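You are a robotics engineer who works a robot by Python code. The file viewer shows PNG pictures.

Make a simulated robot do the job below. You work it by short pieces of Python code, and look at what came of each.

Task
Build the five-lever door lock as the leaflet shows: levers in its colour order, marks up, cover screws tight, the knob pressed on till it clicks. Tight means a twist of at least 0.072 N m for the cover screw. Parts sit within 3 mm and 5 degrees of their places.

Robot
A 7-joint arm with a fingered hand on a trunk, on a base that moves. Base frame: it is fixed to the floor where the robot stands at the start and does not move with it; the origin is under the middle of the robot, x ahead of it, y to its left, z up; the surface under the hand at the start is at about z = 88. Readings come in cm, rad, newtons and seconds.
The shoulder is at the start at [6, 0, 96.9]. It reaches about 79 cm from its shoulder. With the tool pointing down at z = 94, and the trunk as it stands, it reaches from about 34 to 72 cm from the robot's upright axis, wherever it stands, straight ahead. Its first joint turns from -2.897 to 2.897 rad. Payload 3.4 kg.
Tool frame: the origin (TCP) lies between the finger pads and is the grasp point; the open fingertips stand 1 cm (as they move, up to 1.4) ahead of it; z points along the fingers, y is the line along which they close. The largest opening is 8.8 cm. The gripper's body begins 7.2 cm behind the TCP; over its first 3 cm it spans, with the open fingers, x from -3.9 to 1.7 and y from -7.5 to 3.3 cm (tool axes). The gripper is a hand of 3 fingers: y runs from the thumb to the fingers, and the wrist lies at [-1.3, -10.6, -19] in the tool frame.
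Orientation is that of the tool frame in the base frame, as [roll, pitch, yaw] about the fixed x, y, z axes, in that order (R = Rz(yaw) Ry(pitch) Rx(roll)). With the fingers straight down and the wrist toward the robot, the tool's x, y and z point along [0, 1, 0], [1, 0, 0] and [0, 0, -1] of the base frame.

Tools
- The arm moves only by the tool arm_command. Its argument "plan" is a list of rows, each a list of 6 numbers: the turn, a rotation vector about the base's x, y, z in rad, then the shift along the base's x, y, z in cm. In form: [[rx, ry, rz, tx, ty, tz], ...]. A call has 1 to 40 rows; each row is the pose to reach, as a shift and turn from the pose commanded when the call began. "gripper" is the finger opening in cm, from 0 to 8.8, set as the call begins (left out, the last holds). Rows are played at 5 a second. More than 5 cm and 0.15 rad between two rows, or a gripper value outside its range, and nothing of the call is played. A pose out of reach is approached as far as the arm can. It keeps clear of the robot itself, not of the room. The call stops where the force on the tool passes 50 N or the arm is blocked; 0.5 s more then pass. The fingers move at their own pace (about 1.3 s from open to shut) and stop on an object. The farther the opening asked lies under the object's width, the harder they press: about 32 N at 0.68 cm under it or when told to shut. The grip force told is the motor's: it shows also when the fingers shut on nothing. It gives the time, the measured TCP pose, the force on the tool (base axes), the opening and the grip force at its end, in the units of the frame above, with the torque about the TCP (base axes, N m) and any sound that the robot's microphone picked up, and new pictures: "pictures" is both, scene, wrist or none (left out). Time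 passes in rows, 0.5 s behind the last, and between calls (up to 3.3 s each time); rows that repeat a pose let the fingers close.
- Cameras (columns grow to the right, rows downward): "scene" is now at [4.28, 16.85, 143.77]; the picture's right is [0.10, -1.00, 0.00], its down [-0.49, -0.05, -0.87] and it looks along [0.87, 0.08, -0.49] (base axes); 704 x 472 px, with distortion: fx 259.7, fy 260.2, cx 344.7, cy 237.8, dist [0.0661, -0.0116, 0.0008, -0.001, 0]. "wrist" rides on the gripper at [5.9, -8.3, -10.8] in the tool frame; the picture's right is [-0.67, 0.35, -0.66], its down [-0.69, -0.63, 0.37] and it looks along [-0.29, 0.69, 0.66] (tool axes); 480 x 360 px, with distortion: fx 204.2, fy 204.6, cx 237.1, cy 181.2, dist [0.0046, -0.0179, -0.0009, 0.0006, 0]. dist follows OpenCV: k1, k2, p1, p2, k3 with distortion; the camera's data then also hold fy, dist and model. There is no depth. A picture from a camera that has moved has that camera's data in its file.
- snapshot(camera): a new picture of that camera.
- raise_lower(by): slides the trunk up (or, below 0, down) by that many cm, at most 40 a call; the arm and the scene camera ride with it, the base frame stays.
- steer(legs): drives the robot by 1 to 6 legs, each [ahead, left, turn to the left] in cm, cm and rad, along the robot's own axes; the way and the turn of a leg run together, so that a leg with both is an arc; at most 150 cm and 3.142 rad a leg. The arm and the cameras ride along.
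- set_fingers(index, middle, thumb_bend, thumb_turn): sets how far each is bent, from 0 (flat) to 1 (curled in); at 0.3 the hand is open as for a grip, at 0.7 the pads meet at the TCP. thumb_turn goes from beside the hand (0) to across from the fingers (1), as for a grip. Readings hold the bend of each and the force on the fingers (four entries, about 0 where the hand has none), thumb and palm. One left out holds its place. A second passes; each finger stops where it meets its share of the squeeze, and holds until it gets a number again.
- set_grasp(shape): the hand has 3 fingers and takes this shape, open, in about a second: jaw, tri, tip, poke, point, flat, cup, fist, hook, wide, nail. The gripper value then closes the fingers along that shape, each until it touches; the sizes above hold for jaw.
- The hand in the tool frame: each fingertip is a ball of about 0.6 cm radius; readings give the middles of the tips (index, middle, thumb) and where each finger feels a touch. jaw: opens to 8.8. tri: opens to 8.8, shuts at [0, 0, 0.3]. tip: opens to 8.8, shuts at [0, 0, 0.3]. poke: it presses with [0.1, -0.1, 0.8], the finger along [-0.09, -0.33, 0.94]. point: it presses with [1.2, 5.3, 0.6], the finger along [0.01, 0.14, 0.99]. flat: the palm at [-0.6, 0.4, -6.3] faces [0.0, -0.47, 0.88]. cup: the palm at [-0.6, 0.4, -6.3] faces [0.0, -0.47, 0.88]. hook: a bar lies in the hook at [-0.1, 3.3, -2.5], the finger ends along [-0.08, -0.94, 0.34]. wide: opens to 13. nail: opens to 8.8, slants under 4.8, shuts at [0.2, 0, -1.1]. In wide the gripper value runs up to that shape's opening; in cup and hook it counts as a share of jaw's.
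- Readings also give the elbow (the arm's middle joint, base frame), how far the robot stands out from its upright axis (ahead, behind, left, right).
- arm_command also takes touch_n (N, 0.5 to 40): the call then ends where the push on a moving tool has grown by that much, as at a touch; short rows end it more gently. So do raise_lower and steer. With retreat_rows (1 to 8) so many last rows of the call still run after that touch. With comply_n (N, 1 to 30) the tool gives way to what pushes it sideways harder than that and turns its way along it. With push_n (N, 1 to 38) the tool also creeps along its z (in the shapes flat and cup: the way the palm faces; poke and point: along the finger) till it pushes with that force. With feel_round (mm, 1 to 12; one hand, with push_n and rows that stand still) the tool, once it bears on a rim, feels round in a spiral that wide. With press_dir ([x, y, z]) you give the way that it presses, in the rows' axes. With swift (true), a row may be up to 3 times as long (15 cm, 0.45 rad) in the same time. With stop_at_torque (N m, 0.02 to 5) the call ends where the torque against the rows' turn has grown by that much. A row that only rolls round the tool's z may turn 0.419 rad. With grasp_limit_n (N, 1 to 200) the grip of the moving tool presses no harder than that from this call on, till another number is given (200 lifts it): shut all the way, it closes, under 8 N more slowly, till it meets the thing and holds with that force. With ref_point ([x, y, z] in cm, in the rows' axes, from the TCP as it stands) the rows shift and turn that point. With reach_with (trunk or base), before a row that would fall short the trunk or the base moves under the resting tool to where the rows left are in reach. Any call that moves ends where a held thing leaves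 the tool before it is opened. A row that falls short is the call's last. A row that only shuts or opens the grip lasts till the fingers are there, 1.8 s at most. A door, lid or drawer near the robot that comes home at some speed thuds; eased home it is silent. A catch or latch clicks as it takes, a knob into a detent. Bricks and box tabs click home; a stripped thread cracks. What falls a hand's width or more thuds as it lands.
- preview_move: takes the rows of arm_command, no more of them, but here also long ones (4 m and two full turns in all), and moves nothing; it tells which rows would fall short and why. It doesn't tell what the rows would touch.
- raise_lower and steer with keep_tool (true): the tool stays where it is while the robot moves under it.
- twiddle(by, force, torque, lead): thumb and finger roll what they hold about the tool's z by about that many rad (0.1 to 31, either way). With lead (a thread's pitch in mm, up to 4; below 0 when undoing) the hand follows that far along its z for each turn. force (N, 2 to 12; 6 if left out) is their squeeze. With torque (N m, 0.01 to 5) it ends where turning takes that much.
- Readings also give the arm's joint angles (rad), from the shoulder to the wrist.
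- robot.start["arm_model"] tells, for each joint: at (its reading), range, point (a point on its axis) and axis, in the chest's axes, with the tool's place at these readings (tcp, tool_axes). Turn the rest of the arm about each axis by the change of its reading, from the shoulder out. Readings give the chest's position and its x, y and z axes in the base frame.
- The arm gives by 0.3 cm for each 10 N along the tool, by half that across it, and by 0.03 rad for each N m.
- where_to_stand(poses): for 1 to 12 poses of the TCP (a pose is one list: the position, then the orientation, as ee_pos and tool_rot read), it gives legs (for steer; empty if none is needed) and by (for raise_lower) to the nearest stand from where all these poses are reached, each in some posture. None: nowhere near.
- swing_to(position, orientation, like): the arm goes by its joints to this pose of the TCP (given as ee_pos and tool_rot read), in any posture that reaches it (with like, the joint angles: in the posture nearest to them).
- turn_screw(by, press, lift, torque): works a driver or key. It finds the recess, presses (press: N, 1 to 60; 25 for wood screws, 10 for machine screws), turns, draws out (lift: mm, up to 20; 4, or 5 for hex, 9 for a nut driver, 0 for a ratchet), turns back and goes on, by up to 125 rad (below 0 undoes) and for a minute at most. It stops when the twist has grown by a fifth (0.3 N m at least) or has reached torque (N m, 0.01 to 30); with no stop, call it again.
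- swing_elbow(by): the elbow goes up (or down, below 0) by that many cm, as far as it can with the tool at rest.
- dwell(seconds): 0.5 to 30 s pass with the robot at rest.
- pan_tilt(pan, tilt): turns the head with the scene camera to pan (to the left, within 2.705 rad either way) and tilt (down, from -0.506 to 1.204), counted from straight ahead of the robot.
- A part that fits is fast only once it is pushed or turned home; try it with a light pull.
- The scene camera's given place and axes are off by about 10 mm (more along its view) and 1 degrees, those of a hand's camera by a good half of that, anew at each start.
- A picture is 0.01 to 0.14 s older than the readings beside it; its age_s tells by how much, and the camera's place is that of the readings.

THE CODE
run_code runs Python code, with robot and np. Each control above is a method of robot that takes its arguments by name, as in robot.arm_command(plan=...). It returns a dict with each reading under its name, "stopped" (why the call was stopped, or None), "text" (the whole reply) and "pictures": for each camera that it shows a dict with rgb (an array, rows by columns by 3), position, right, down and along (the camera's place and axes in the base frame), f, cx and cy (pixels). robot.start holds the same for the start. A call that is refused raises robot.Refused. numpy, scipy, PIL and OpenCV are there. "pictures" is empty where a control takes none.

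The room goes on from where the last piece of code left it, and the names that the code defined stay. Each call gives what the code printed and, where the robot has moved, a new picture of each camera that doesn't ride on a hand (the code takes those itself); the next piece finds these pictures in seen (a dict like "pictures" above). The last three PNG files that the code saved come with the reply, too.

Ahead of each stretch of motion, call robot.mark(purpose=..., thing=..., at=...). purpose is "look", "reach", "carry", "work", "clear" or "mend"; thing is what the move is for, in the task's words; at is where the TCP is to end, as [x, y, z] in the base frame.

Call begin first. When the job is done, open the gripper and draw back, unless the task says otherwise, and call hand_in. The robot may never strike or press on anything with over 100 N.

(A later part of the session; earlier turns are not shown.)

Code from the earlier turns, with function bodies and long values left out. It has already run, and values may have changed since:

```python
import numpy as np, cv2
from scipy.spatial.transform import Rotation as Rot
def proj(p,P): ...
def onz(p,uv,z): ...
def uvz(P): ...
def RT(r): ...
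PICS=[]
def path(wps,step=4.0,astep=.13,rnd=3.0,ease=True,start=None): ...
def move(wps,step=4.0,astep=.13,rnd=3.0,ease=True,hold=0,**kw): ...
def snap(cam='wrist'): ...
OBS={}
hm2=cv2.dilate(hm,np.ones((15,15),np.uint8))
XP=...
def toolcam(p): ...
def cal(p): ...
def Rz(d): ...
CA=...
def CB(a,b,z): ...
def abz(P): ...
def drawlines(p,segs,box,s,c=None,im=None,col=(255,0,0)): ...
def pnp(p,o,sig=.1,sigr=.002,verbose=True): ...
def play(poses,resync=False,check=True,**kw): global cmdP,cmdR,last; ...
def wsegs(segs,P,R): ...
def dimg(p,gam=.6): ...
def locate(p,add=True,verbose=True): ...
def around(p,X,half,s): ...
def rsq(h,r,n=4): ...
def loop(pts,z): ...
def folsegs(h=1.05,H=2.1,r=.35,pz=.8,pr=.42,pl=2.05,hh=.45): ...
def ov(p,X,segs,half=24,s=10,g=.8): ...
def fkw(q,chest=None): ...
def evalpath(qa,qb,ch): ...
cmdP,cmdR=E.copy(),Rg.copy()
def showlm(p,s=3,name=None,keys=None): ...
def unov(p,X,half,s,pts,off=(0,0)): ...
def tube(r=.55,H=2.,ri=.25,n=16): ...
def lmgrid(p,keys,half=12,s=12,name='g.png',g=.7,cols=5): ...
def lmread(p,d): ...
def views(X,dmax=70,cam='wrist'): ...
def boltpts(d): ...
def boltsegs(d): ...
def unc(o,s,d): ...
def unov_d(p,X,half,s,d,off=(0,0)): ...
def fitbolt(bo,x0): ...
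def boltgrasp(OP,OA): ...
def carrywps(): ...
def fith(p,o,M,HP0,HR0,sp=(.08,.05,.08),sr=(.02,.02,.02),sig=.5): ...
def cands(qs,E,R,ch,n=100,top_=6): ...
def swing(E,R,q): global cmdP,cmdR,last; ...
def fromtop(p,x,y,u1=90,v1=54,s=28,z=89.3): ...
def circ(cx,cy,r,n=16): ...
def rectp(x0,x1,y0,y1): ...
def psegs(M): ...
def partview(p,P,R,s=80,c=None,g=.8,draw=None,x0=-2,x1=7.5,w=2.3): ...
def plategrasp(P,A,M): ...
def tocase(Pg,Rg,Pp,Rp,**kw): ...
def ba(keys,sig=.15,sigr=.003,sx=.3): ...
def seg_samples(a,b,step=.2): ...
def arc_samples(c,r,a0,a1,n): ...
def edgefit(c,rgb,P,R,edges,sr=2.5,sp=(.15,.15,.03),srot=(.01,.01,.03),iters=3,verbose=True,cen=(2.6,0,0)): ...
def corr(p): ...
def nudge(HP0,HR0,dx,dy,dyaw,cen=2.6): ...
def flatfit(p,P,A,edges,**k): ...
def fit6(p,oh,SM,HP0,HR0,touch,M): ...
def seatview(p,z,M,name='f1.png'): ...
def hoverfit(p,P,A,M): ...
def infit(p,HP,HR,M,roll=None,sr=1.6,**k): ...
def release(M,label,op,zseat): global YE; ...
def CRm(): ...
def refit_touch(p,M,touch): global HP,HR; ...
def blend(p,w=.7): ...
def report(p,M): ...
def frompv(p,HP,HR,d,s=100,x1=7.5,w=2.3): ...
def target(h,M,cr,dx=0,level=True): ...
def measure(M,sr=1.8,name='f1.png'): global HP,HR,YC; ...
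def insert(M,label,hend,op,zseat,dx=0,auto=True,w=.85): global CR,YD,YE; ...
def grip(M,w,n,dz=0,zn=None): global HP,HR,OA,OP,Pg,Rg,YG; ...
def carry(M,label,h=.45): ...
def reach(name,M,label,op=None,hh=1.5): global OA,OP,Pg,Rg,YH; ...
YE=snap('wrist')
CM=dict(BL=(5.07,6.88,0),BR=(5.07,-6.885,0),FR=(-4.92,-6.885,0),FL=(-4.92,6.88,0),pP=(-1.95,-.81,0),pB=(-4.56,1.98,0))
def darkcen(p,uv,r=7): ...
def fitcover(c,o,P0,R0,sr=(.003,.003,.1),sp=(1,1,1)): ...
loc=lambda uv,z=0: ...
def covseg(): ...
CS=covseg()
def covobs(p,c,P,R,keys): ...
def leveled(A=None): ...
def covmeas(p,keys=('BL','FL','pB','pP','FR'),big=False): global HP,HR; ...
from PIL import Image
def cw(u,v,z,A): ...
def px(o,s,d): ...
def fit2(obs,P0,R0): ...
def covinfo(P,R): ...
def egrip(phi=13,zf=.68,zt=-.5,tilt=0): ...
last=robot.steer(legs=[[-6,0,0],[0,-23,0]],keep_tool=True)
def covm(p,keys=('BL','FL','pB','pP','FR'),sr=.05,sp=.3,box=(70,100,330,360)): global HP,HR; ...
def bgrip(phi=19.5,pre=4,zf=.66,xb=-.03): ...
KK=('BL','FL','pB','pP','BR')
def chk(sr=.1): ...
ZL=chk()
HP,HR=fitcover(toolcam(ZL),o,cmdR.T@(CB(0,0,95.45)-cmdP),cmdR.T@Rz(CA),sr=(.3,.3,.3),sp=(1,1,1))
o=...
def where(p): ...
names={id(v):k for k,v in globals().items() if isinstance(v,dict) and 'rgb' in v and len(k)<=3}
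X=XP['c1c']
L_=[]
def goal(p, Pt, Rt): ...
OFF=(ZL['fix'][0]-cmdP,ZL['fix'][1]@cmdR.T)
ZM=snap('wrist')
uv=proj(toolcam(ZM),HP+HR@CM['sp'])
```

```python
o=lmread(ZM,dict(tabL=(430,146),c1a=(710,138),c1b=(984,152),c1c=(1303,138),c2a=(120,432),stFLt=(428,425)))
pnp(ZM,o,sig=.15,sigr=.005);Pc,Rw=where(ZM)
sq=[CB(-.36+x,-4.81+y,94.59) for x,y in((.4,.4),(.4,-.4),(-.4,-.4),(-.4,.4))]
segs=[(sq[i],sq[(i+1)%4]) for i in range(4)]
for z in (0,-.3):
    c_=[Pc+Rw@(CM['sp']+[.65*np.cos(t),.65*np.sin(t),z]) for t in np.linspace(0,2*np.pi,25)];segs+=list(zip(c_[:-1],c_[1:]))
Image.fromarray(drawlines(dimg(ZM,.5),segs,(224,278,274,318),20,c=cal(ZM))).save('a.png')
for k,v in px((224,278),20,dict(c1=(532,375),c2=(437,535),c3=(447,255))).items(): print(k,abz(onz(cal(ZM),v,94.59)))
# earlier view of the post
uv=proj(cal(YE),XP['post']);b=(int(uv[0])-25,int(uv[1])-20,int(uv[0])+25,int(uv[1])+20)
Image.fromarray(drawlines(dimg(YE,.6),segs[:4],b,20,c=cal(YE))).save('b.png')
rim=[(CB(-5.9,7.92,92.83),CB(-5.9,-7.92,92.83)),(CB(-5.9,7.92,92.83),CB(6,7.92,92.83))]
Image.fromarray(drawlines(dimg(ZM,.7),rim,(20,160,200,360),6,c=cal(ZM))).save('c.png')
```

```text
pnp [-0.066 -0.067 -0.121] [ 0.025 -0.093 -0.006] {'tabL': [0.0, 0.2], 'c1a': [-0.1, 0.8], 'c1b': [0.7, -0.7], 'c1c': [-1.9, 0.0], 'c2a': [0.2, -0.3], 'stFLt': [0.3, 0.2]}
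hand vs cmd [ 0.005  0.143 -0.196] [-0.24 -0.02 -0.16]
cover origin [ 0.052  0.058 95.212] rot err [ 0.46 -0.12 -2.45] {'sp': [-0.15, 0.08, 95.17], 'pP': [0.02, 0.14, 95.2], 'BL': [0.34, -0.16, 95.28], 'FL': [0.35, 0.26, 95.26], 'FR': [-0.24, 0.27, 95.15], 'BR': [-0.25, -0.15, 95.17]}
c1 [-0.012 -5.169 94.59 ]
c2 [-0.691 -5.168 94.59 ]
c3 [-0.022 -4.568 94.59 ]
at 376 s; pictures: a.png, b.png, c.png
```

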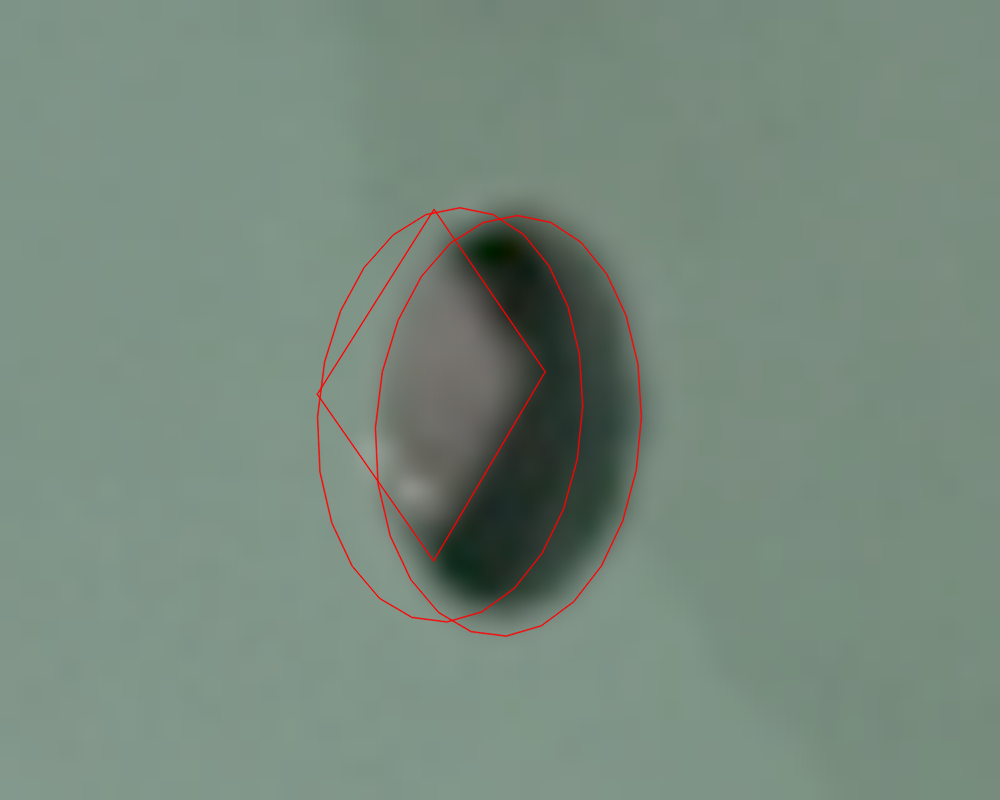

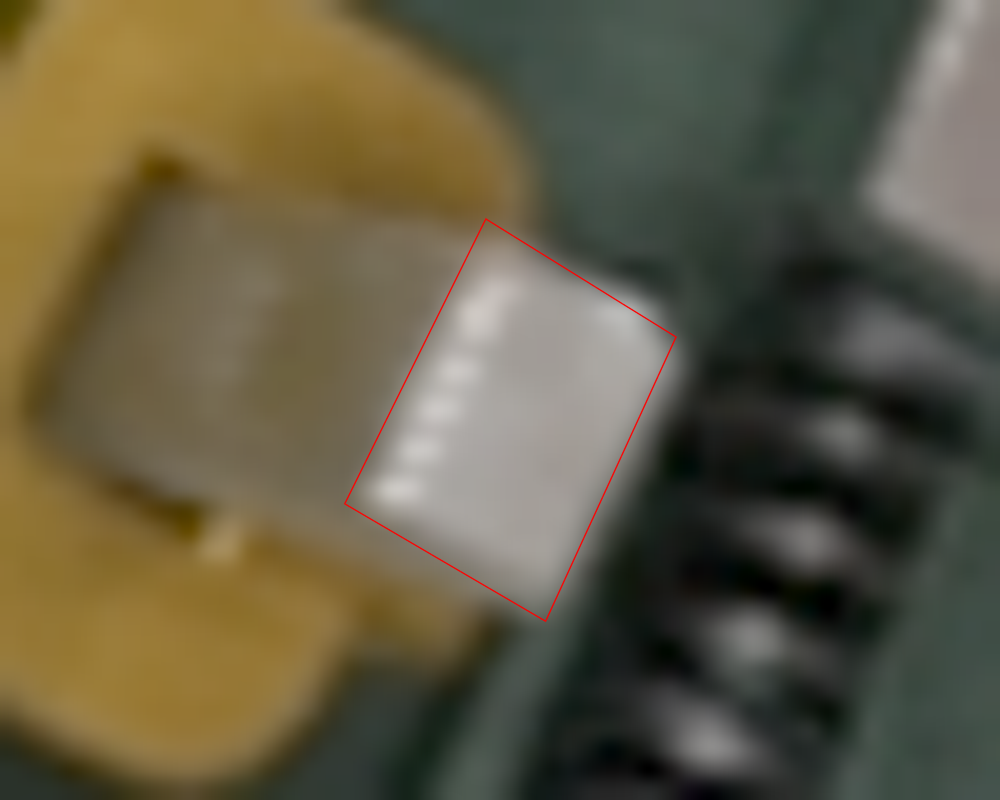

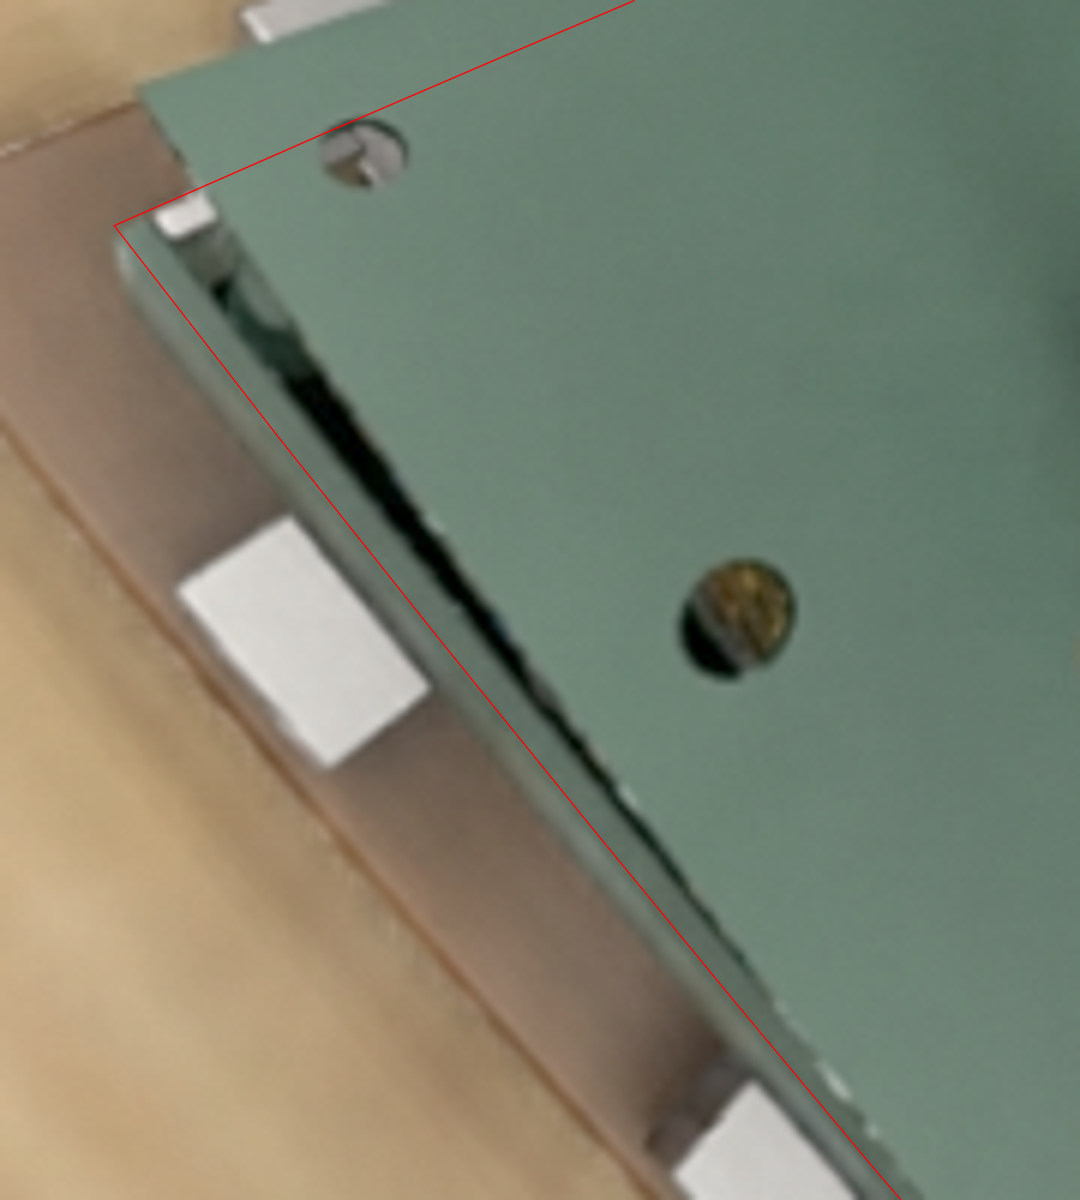

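```python
ZN=snap('wrist');ZN['fix']=ZM['fix']
covm(ZN,keys=KK,sr=.1,box=(20,100,320,360));Pc,Rw=where(ZN)
print(np.abs(ZN['rgb'].astype(int)-ZM['rgb']).mean(),ZN.get('age_s'),ZM.get('age_s'))
lmgrid(ZN,['tabL','c1a','c1b','c1c','c2a','stFLt'])
```

```text
{'BL': [-0.6, -0.7], 'FL': [0.6, -0.2], 'pB': [0.1, 0.3], 'pP': [-0.6, 0.5], 'BR': [0.2, 0.1]} [-0.03 -0.01 -0.05] [ 2.47 -2.69 -0.01]
{'BL': [-2.0, -3.0], 'FL': [2.0, -0.1], 'pB': [0.1, 0.6], 'pP': [-1.2, 1.0], 'BR': [0.1, 1.2]} [-0.06 -0.02 -0.01] [ 2.38 -2.63 -0.3 ]
a-axis up 5.4  b-axis up 5.3 turned in hand by [ 4.9 -5.3 -0.3]
tips in cover frame [array([2.56, 1.61, 0.28]), array([3.08, 0.3 , 0.3 ]), array([0.31, 0.39, 0.82])] touch [array([2.33, 1.43, 0.17]), array([2.68, 0.38, 0.21]), array([0.66, 0.55, 0.83])] [8.3, 7.1, 0.0, 0.0, 13.1, 0.0]
hand vs cmd [ 0.005  0.143 -0.196] [-0.24 -0.02 -0.16]
cover origin [ 0.047 -0.038 95.28 ] rot err [ 5.2  -5.54 -2.78] {'sp': [-0.16, 0.01, 94.8], 'pP': [0.02, 0.07, 95.02], 'BL': [0.32, -0.34, 96.4], 'FL': [0.38, 0.18, 95.46], 'FR': [-0.23, 0.26, 94.18], 'BR': [-0.29, -0.27, 95.12]}
5.655966435185185 0.052 0.052
at 376 s; pictures: f1.png, g.png
```

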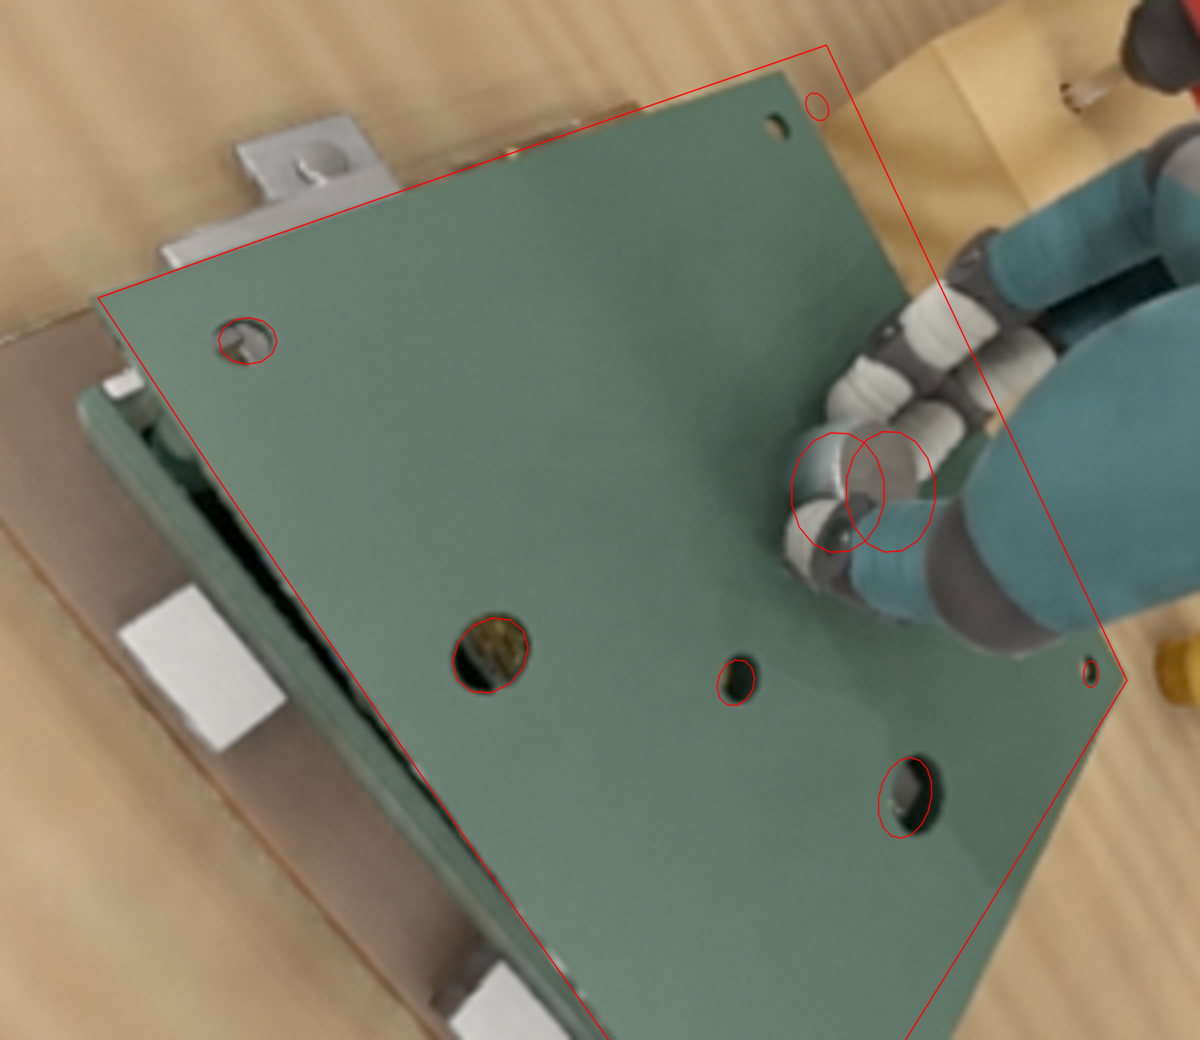

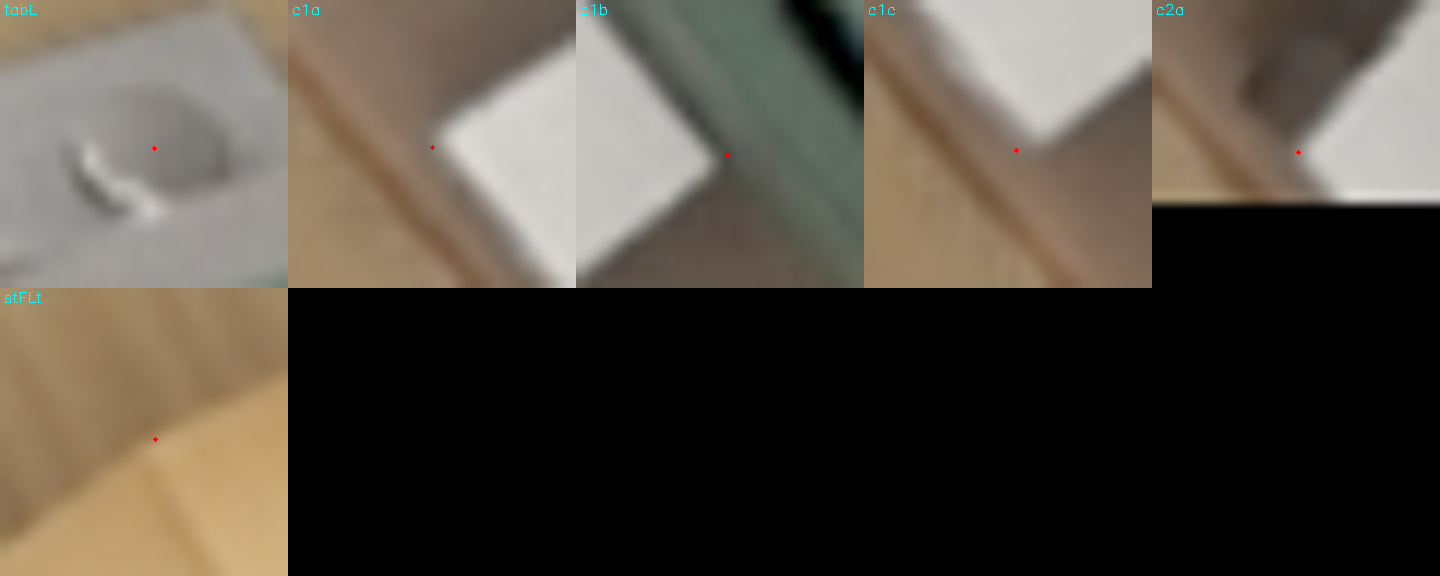

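```python
o=px((20,100),4,dict(BL=(777,127),FL=(243,341),pB=(491,654),pP=(739,679),sp=(916,795),BR=(1090,670)))
Pz,Rz_=ZN['fix']
HP,HR=fitcover(toolcam(ZN),o,Rz_.T@(CB(0,0,95.2)-Pz),Rz_.T@Rz(CA),sr=(.3,.3,.3),sp=(1,1,1));Pc,Rw=where(ZN)
def holecen(p,uv,r):
    im=cv2.GaussianBlur(p['rgb'].astype(np.float32),(0,0),.5);x0,y0=np.round(uv).astype(int);h=int(r+7);s=4
    w=cv2.resize(im[y0-h:y0+h+1,x0-h:x0+h+1],None,fx=s,fy=s,interpolation=cv2.INTER_CUBIC)
    g=(w[...,1]>w[...,0]*1.08)&(w[...,1]>40);bg=np.median(w[g],0);d=np.linalg.norm(w-bg,axis=2)
    m=(d>.3*np.linalg.norm(bg)).astype(np.uint8);m=cv2.morphologyEx(m,cv2.MORPH_CLOSE,np.ones((9,9),np.uint8))
    n,l,st,ce=cv2.connectedComponentsWithStats(m);best=None
    for i in range(1,n):
        x,y,ww,hh,a=st[i]
        if x==0 or y==0 or x+ww==m.shape[1] or y+hh==m.shape[0] or a<60: continue
        e=np.linalg.norm(ce[i]-m.shape[0]/2)
        if best is None or e<best[0]: best=(e,i)
    if best is None: return None
    hull=cv2.convexHull(np.argwhere(l==best[1])[:,::-1].astype(np.float32));M=cv2.moments(hull)
    return np.array([x0-h,y0-h])+(np.array([M['m10'],M['m01']])/M['m00']+.5)/s-.5
def covm(p,keys=('BL','FL','pB','pP','BR','sp'),sr=.1,sp=.5,box=(20,100,320,360)):
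    global HP,HR
    c=toolcam(p);HRo=HR.copy();o={}
    for k in keys:
        X=HP+HR@np.array(CM[k]);uv=proj(c,X);d=np.linalg.norm(X-c['position']);r=205*dict(pB=.47,pP=.34,sp=.65).get(k,.28)/d
        if not(r+8<uv[0]<470-r and r+8<uv[1]<350-r): continue
        v=holecen(p,uv,r)
        if v is not None: o[k]=v
    if len(o)>=4: HP,HR=fitcover(c,o,HP,HR,sr=(sr,)*3,sp=(sp,)*3)
    else: print('too few holes',list(o))
    print('tips in cover frame',[np.round(HR.T@(np.array(t)-HP),2) for t in last['fingertips']],last['finger forces'])
    Image.fromarray(drawlines(dimg(p,.7),wsegs(CS,HP,HR),box,4,c=c)).save('f1.png')
h0=(HP.copy(),HR.copy());covm(ZN);where(ZN);HP,HR=h0
```

```text
{'BL': [0.3, 0.2], 'FL': [-0.3, 0.2], 'pB': [0.2, -0.5], 'pP': [-0.1, 0.0], 'sp': [0.2, 0.3], 'BR': [-0.2, -0.2]} [0.02 0.08 0.04] [ 0.25  0.12 -2.53]
hand vs cmd [ 0.005  0.143 -0.196] [-0.24 -0.02 -0.16]
cover origin [ 0.066  0.039 95.15 ] rot err [ 0.25  0.12 -2.53] {'sp': [-0.15, 0.06, 95.13], 'pP': [0.03, 0.13, 95.15], 'BL': [0.37, -0.19, 95.17], 'FL': [0.37, 0.25, 95.19], 'FR': [-0.23, 0.26, 95.13], 'BR': [-0.24, -0.18, 95.11]}
{'BL': [-0.4, 0.0], 'FL': [0.6, -0.7], 'pB': [-0.0, 0.8], 'pP': [-0.6, 0.6], 'BR': [0.6, -0.8], 'sp': [-0.3, 0.0]} [-0.   -0.01  0.  ] [ 0.06 -0.75  0.52]
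tips in cover frame [array([2.53, 1.46, 0.77]), array([3.04, 0.15, 0.72]), array([0.24, 0.24, 1.  ])] [8.3, 7.1, 0.0, 0.0, 13.1, 0.0]
hand vs cmd [ 0.005  0.143 -0.196] [-0.24 -0.02 -0.16]
cover origin [ 0.06   0.037 95.15 ] rot err [ 0.29 -0.63 -2.01] {'sp': [-0.11, 0.05, 95.12], 'pP': [0.03, 0.11, 95.12], 'BL': [0.3, -0.15, 95.24], 'FL': [0.3, 0.21, 95.13], 'FR': [-0.18, 0.21, 95.06], 'BR': [-0.19, -0.14, 95.17]}
at 376 s; pictures: f1.png
```

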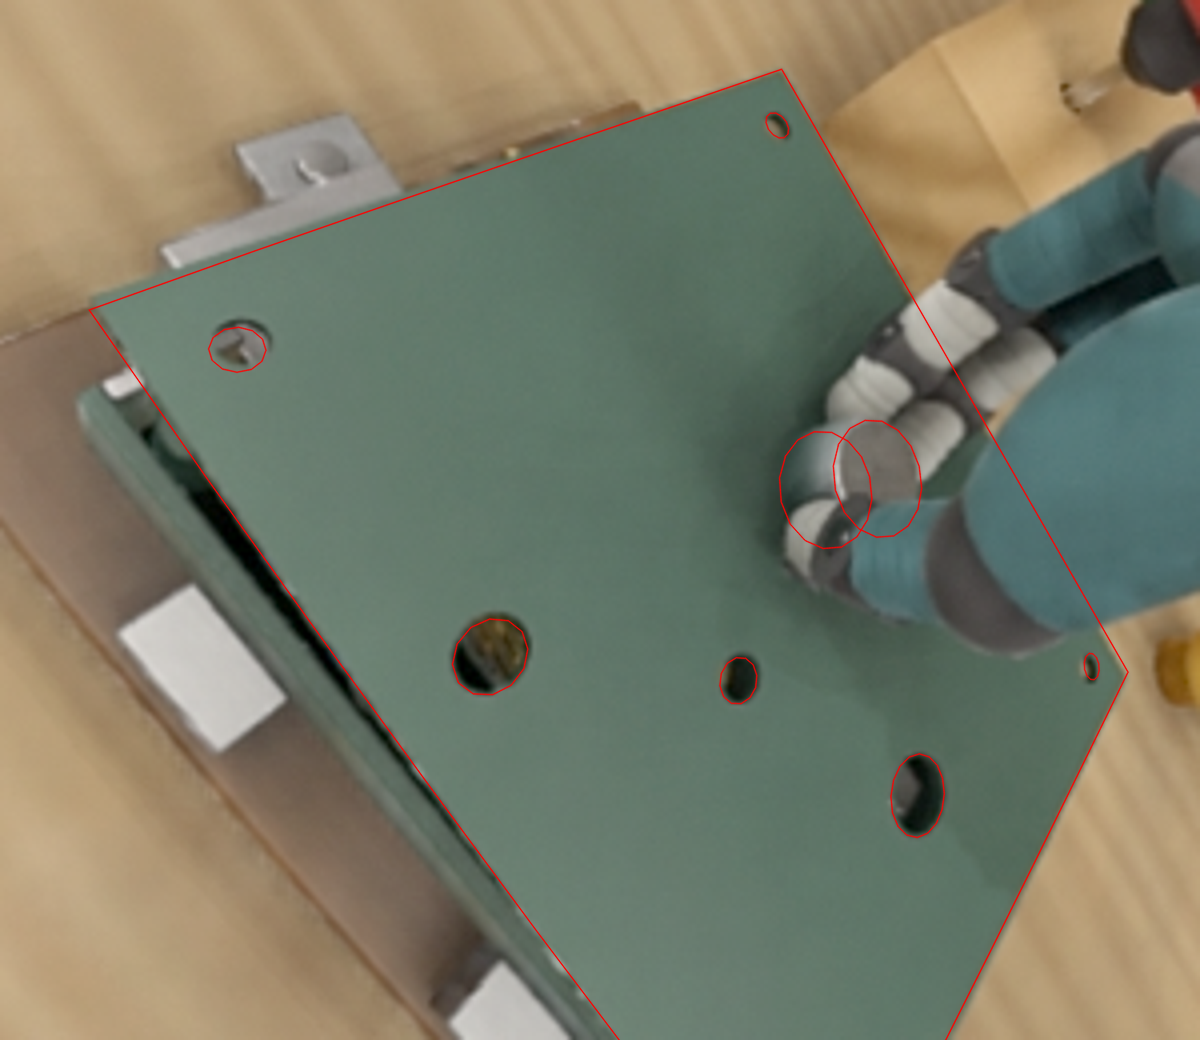

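```python
OFF=(ZN['fix'][0]-cmdP,ZN['fix'][1]@cmdR.T)
g1=goal(ZN,CB(0,0,95.08),Rz(CA-.2));g2=goal(ZN,CB(0,0,94.55),Rz(CA-.2))
play(path([g1],.2,.025,ease=False)+[g1]+path([g2],.18,.02,ease=False,start=g1),touch_n=2.5)
ZO=snap('wrist');ZO['fix']=(cmdP+OFF[0],OFF[1]@cmdR)
covm(ZO);where(ZO)
uv=proj(toolcam(ZO),HP+HR@CM['sp'])
Image.fromarray(drawlines(dimg(ZO,.5),[],(int(uv[0])-25,int(uv[1])-20,int(uv[0])+25,int(uv[1])+20),20)).save('a.png')
lmgrid(ZO,['tabL','c1a','c1b','c1c','c2a','stFLt'],cols=3)
```

```text
t 378.0 uvz [64.641  2.473 95.84 ] rot [-3.6  3.8 17.8] F [ 0.4 -0.3 -3.5] M [-0.03 -0.07  0.01] w 1.24 g 13.7 ff [8.5, 7.1, 0.1, 0.0, 13.1, 0.1]
   > touch: [[0.44, 0.99, 0.42], [-0.59, 0.99, 0.58], [0.07, -1.0, 0.16]]
   ee-cmd [ 0.12   0.211 -0.065]
{'BL': [0.0, 0.0], 'pP': [0.0, -0.0], 'BR': [0.0, -0.1], 'sp': [-0.0, 0.1]} [ 0.13 -0.   -0.05] [-1.3   0.14 -2.66]
tips in cover frame [array([2.48, 1.48, 0.75]), array([2.97, 0.2 , 0.68]), array([0.19, 0.32, 0.98])] [8.5, 7.1, 0.1, 0.0, 13.1, 0.1]
hand vs cmd [ 0.005  0.143 -0.196] [-0.24 -0.02 -0.16]
cover origin [-0.037  0.131 94.593] rot err [-1.3   0.16 -2.86] {'sp': [-0.28, 0.16, 94.7], 'pP': [-0.07, 0.23, 94.62], 'BL': [0.3, -0.13, 94.42], 'FL': [0.31, 0.37, 94.45], 'FR': [-0.37, 0.39, 94.76], 'BR': [-0.39, -0.11, 94.74]}
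at 378 s; pictures: scene, f1.png, a.png, g.png
```

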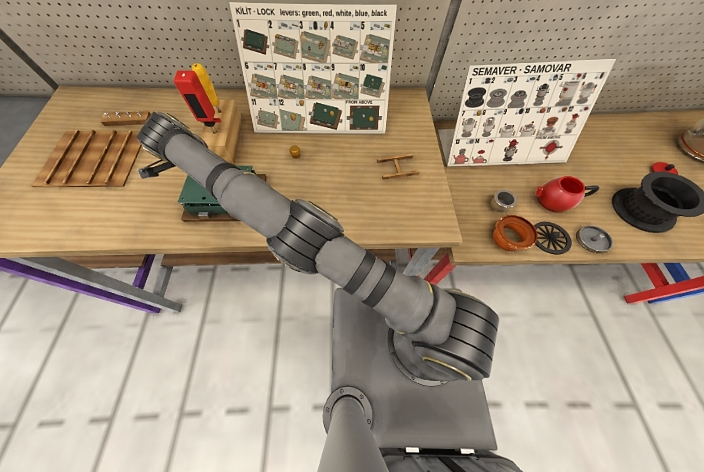

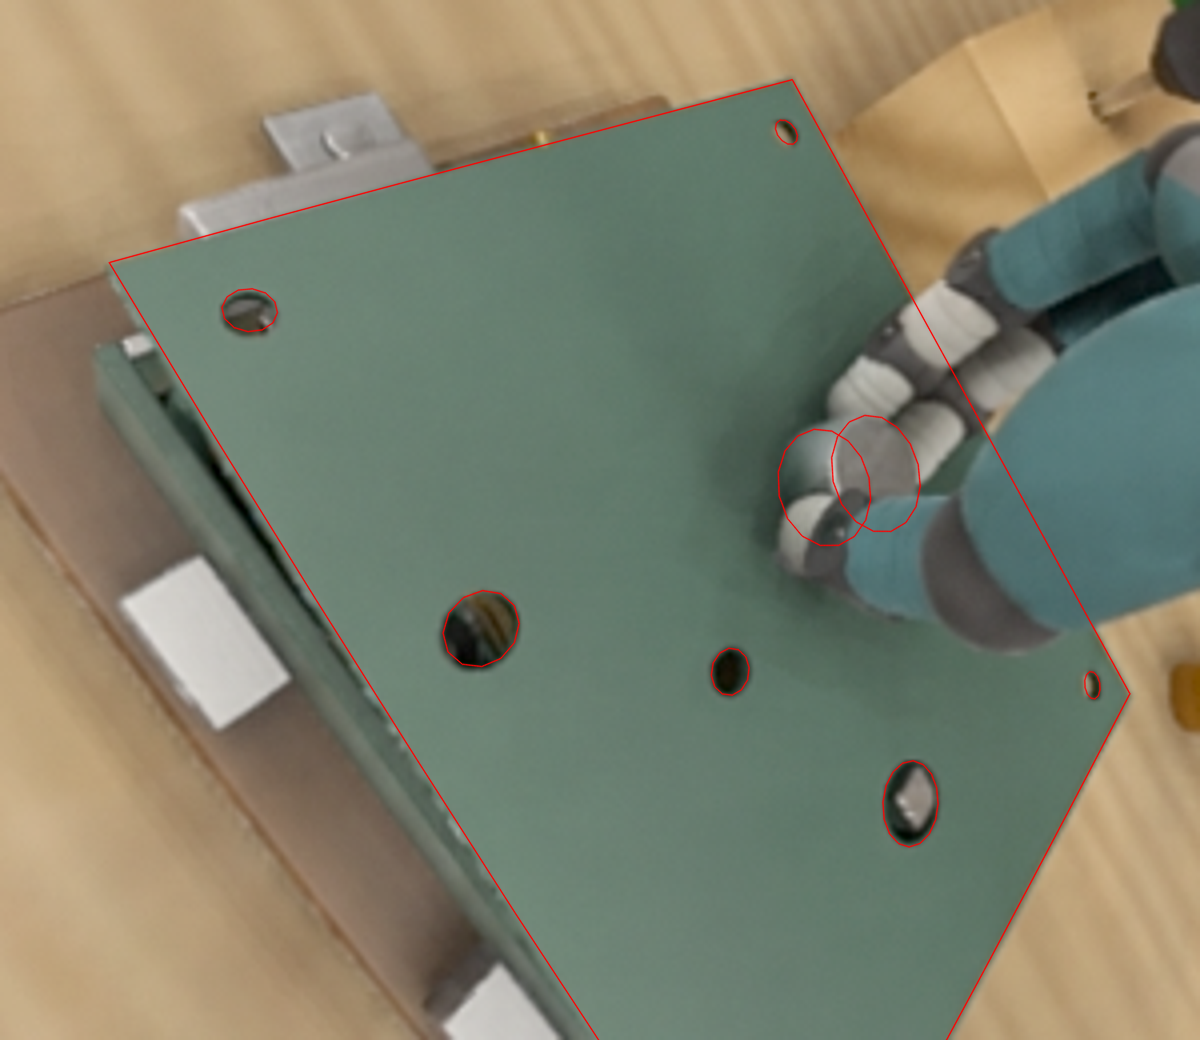

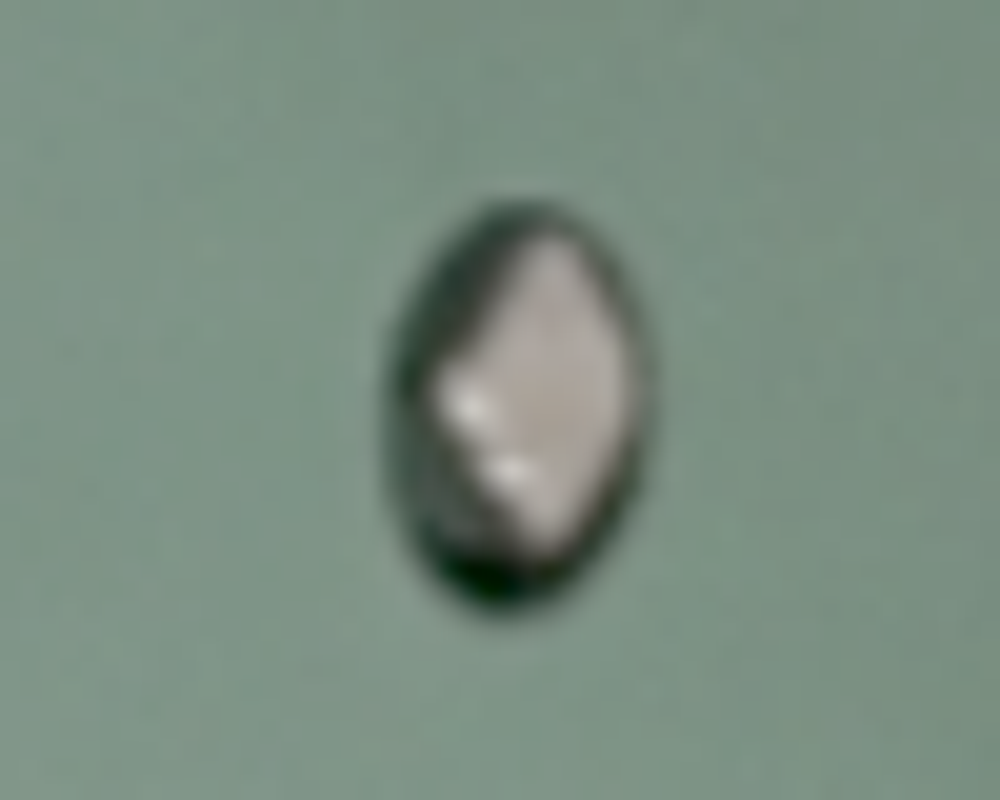

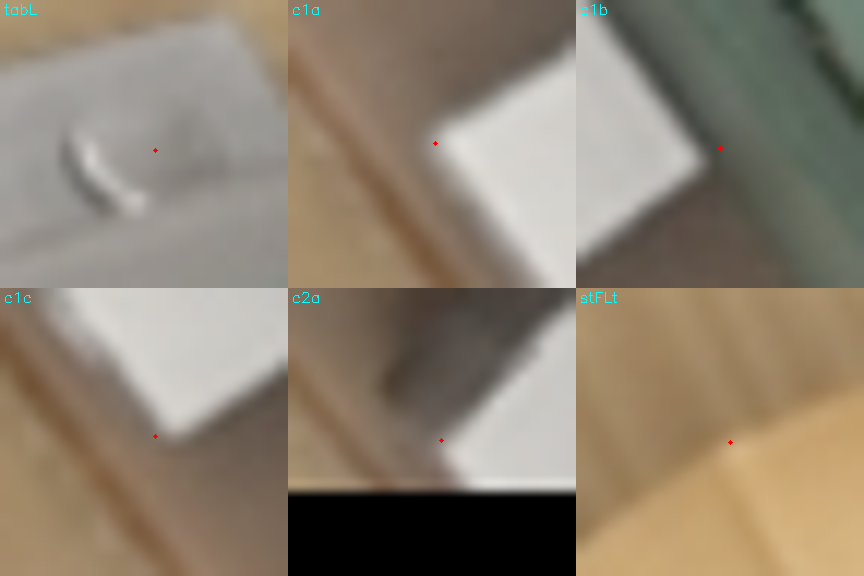

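```python
o=lmread(ZO,dict(tabL=(150,155),c1a=(432,137),c1b=(708,162),c1c=(173,442),c2a=(443,455),stFLt=(728,443)))
uv=proj(toolcam(ZO),HP+HR@CM['sp']);org=(int(uv[0])-25,int(uv[1])-20)
oc=px((20,100),4,dict(BL=(786,132),FL=(249,311),pB=(482,630),pP=(730,671),sp=(911,803),BR=(1092,685)))
HP,HR=fitcover(toolcam(ZO),oc,HP,HR,sr=(.3,.3,.3),sp=(1,1,1))
pnp(ZO,o,sig=.15,sigr=.005);Pc,Rw=where(ZO)
def spview(p,name='a.png'):
    P,R=p['fix'];Pc,Rw=P+R@HP,R@HR
    sq=[CB(-.36+x,-4.81+y,94.59) for x,y in((.37,.37),(.37,-.37),(-.37,-.37),(-.37,.37))]
    segs=[(sq[i],sq[(i+1)%4]) for i in range(4)]
    for z in (0,-.3):
        c_=[Pc+Rw@(CM['sp']+[.65*np.cos(t),.65*np.sin(t),z]) for t in np.linspace(0,2*np.pi,25)];segs+=list(zip(c_[:-1],c_[1:]))
    uv=proj(toolcam(p),HP+HR@CM['sp']);org=(int(uv[0])-25,int(uv[1])-20)
    Image.fromarray(drawlines(dimg(p,.7),segs,(org[0],org[1],org[0]+50,org[1]+40),20,c=cal(p))).save(name)
spview(ZO)
for k,v in px(org,20,dict(top=(550,228),left=(432,385),bot=(543,558))).items(): print(k,abz(onz(cal(ZO),v,94.59)))
```

```text
{'BL': [-0.0, -0.0], 'FL': [0.0, 0.0], 'pB': [-0.0, -0.2], 'pP': [0.1, 0.3], 'sp': [-0.0, 0.0], 'BR': [-0.0, -0.1]} [-0.01 -0.01  0.  ] [ 0.06 -0.01  0.08]
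pnp [-0.104 -0.073 -0.162] [ 0.094 -0.097 -0.028] {'tabL': [0.2, -0.1], 'c1a': [-0.0, 1.0], 'c1b': [0.9, -0.7], 'c1c': [-1.7, 0.1], 'c2a': [-0.0, -0.3], 'stFLt': [0.0, 0.1]}
hand vs cmd [ 0.016  0.138 -0.227] [-0.03 -0.18 -0.15]
cover origin [-0.03   0.12  94.556] rot err [-1.03 -0.01 -2.77] {'sp': [-0.26, 0.14, 94.64], 'pP': [-0.07, 0.22, 94.57], 'BL': [0.3, -0.13, 94.44], 'FL': [0.31, 0.35, 94.43], 'FR': [-0.36, 0.37, 94.68], 'BR': [-0.37, -0.12, 94.68]}
top [-0.079 -4.396 94.59 ]
left [-0.8   -4.343 94.59 ]
bot [-0.797 -5.109 94.59 ]
at 378 s; pictures: a.png
```

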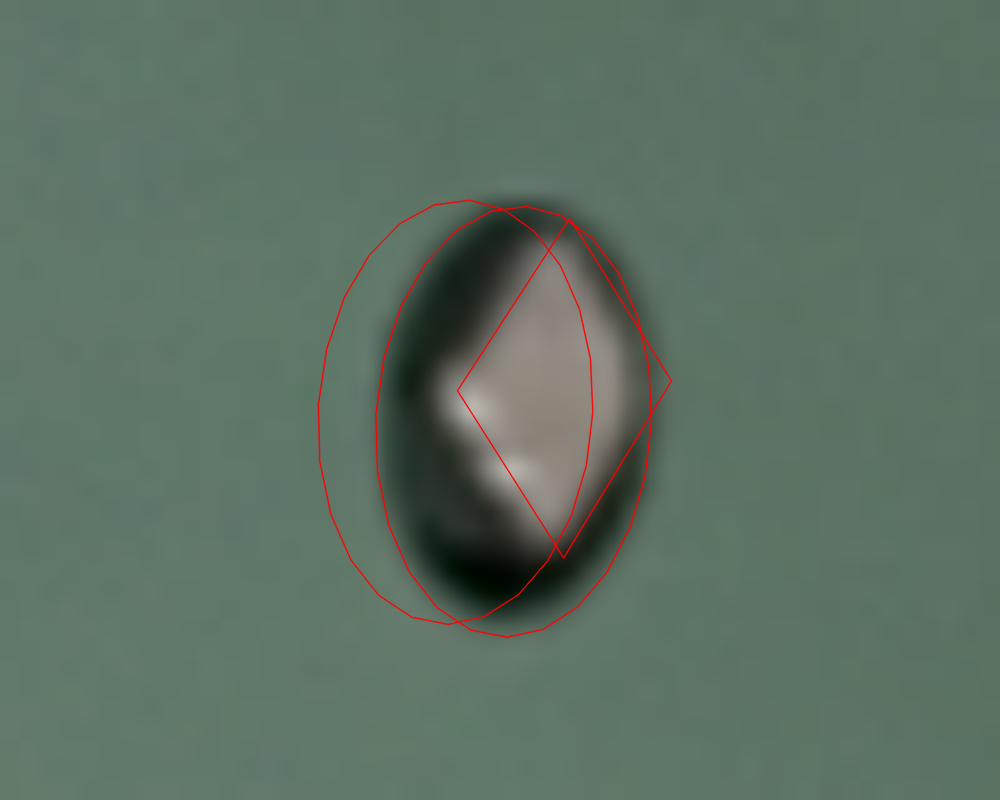

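```python
OFF=(ZO['fix'][0]-cmdP,ZO['fix'][1]@cmdR.T)
g1=goal(ZO,CB(-.02,.02,94.5),Rz(CA));g2=goal(ZO,CB(-.02,.02,93.92),Rz(CA))
print(uvz(g1[0]-cmdP))
play(path([g1],.2,.02,ease=False)+path([g2],.2,.02,ease=False,start=g1),touch_n=3)
ZP=snap('wrist');ZP['fix']=(cmdP+OFF[0],OFF[1]@cmdR)
covm(ZP);where(ZP);spview(ZP)
lmgrid(ZP,['tabL','c1a','c1b','c1c','c2a','stFLt'],cols=3)
```

```text
[-0.017 -0.046 -0.046]
t 379.5 uvz [64.427  2.348 95.22 ] rot [-2.8  3.4 20.7] F [ 0.1 -0.6 -4.3] M [-0.01 -0.04 -0.02] w 1.24 g 13.8 ff [8.3, 7.1, 0.1, 0.0, 13.4, 0.0]
   > touch: [[0.38, 1.05, 0.41], [-0.61, 1.05, 0.5], [-0.06, -1.04, 0.21]]
   ee-cmd [-0.078  0.133 -0.059]
{'BL': [-0.3, 0.2], 'FL': [-0.4, -0.2], 'pB': [0.8, -0.1], 'pP': [0.3, 0.2], 'BR': [0.8, -0.2], 'sp': [-1.4, 0.2]} [ 0.02  0.   -0.04] [ 0.58  0.24 -0.31]
tips in cover frame [array([2.48, 1.48, 0.71]), array([2.97, 0.2 , 0.65]), array([0.19, 0.32, 0.93])] [8.3, 7.1, 0.1, 0.0, 13.4, 0.0]
hand vs cmd [ 0.016  0.138 -0.227] [-0.03 -0.18 -0.15]
cover origin [-0.026  0.045 93.959] rot err [ 0.57  0.24 -0.31] {'sp': [-0.05, 0.05, 93.91], 'pP': [-0.03, 0.06, 93.96], 'BL': [0.01, 0.02, 94.01], 'FL': [0.01, 0.07, 94.05], 'FR': [-0.06, 0.07, 93.91], 'BR': [-0.06, 0.02, 93.87]}
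at 379 s; pictures: scene, f1.png, a.png, g.png
```

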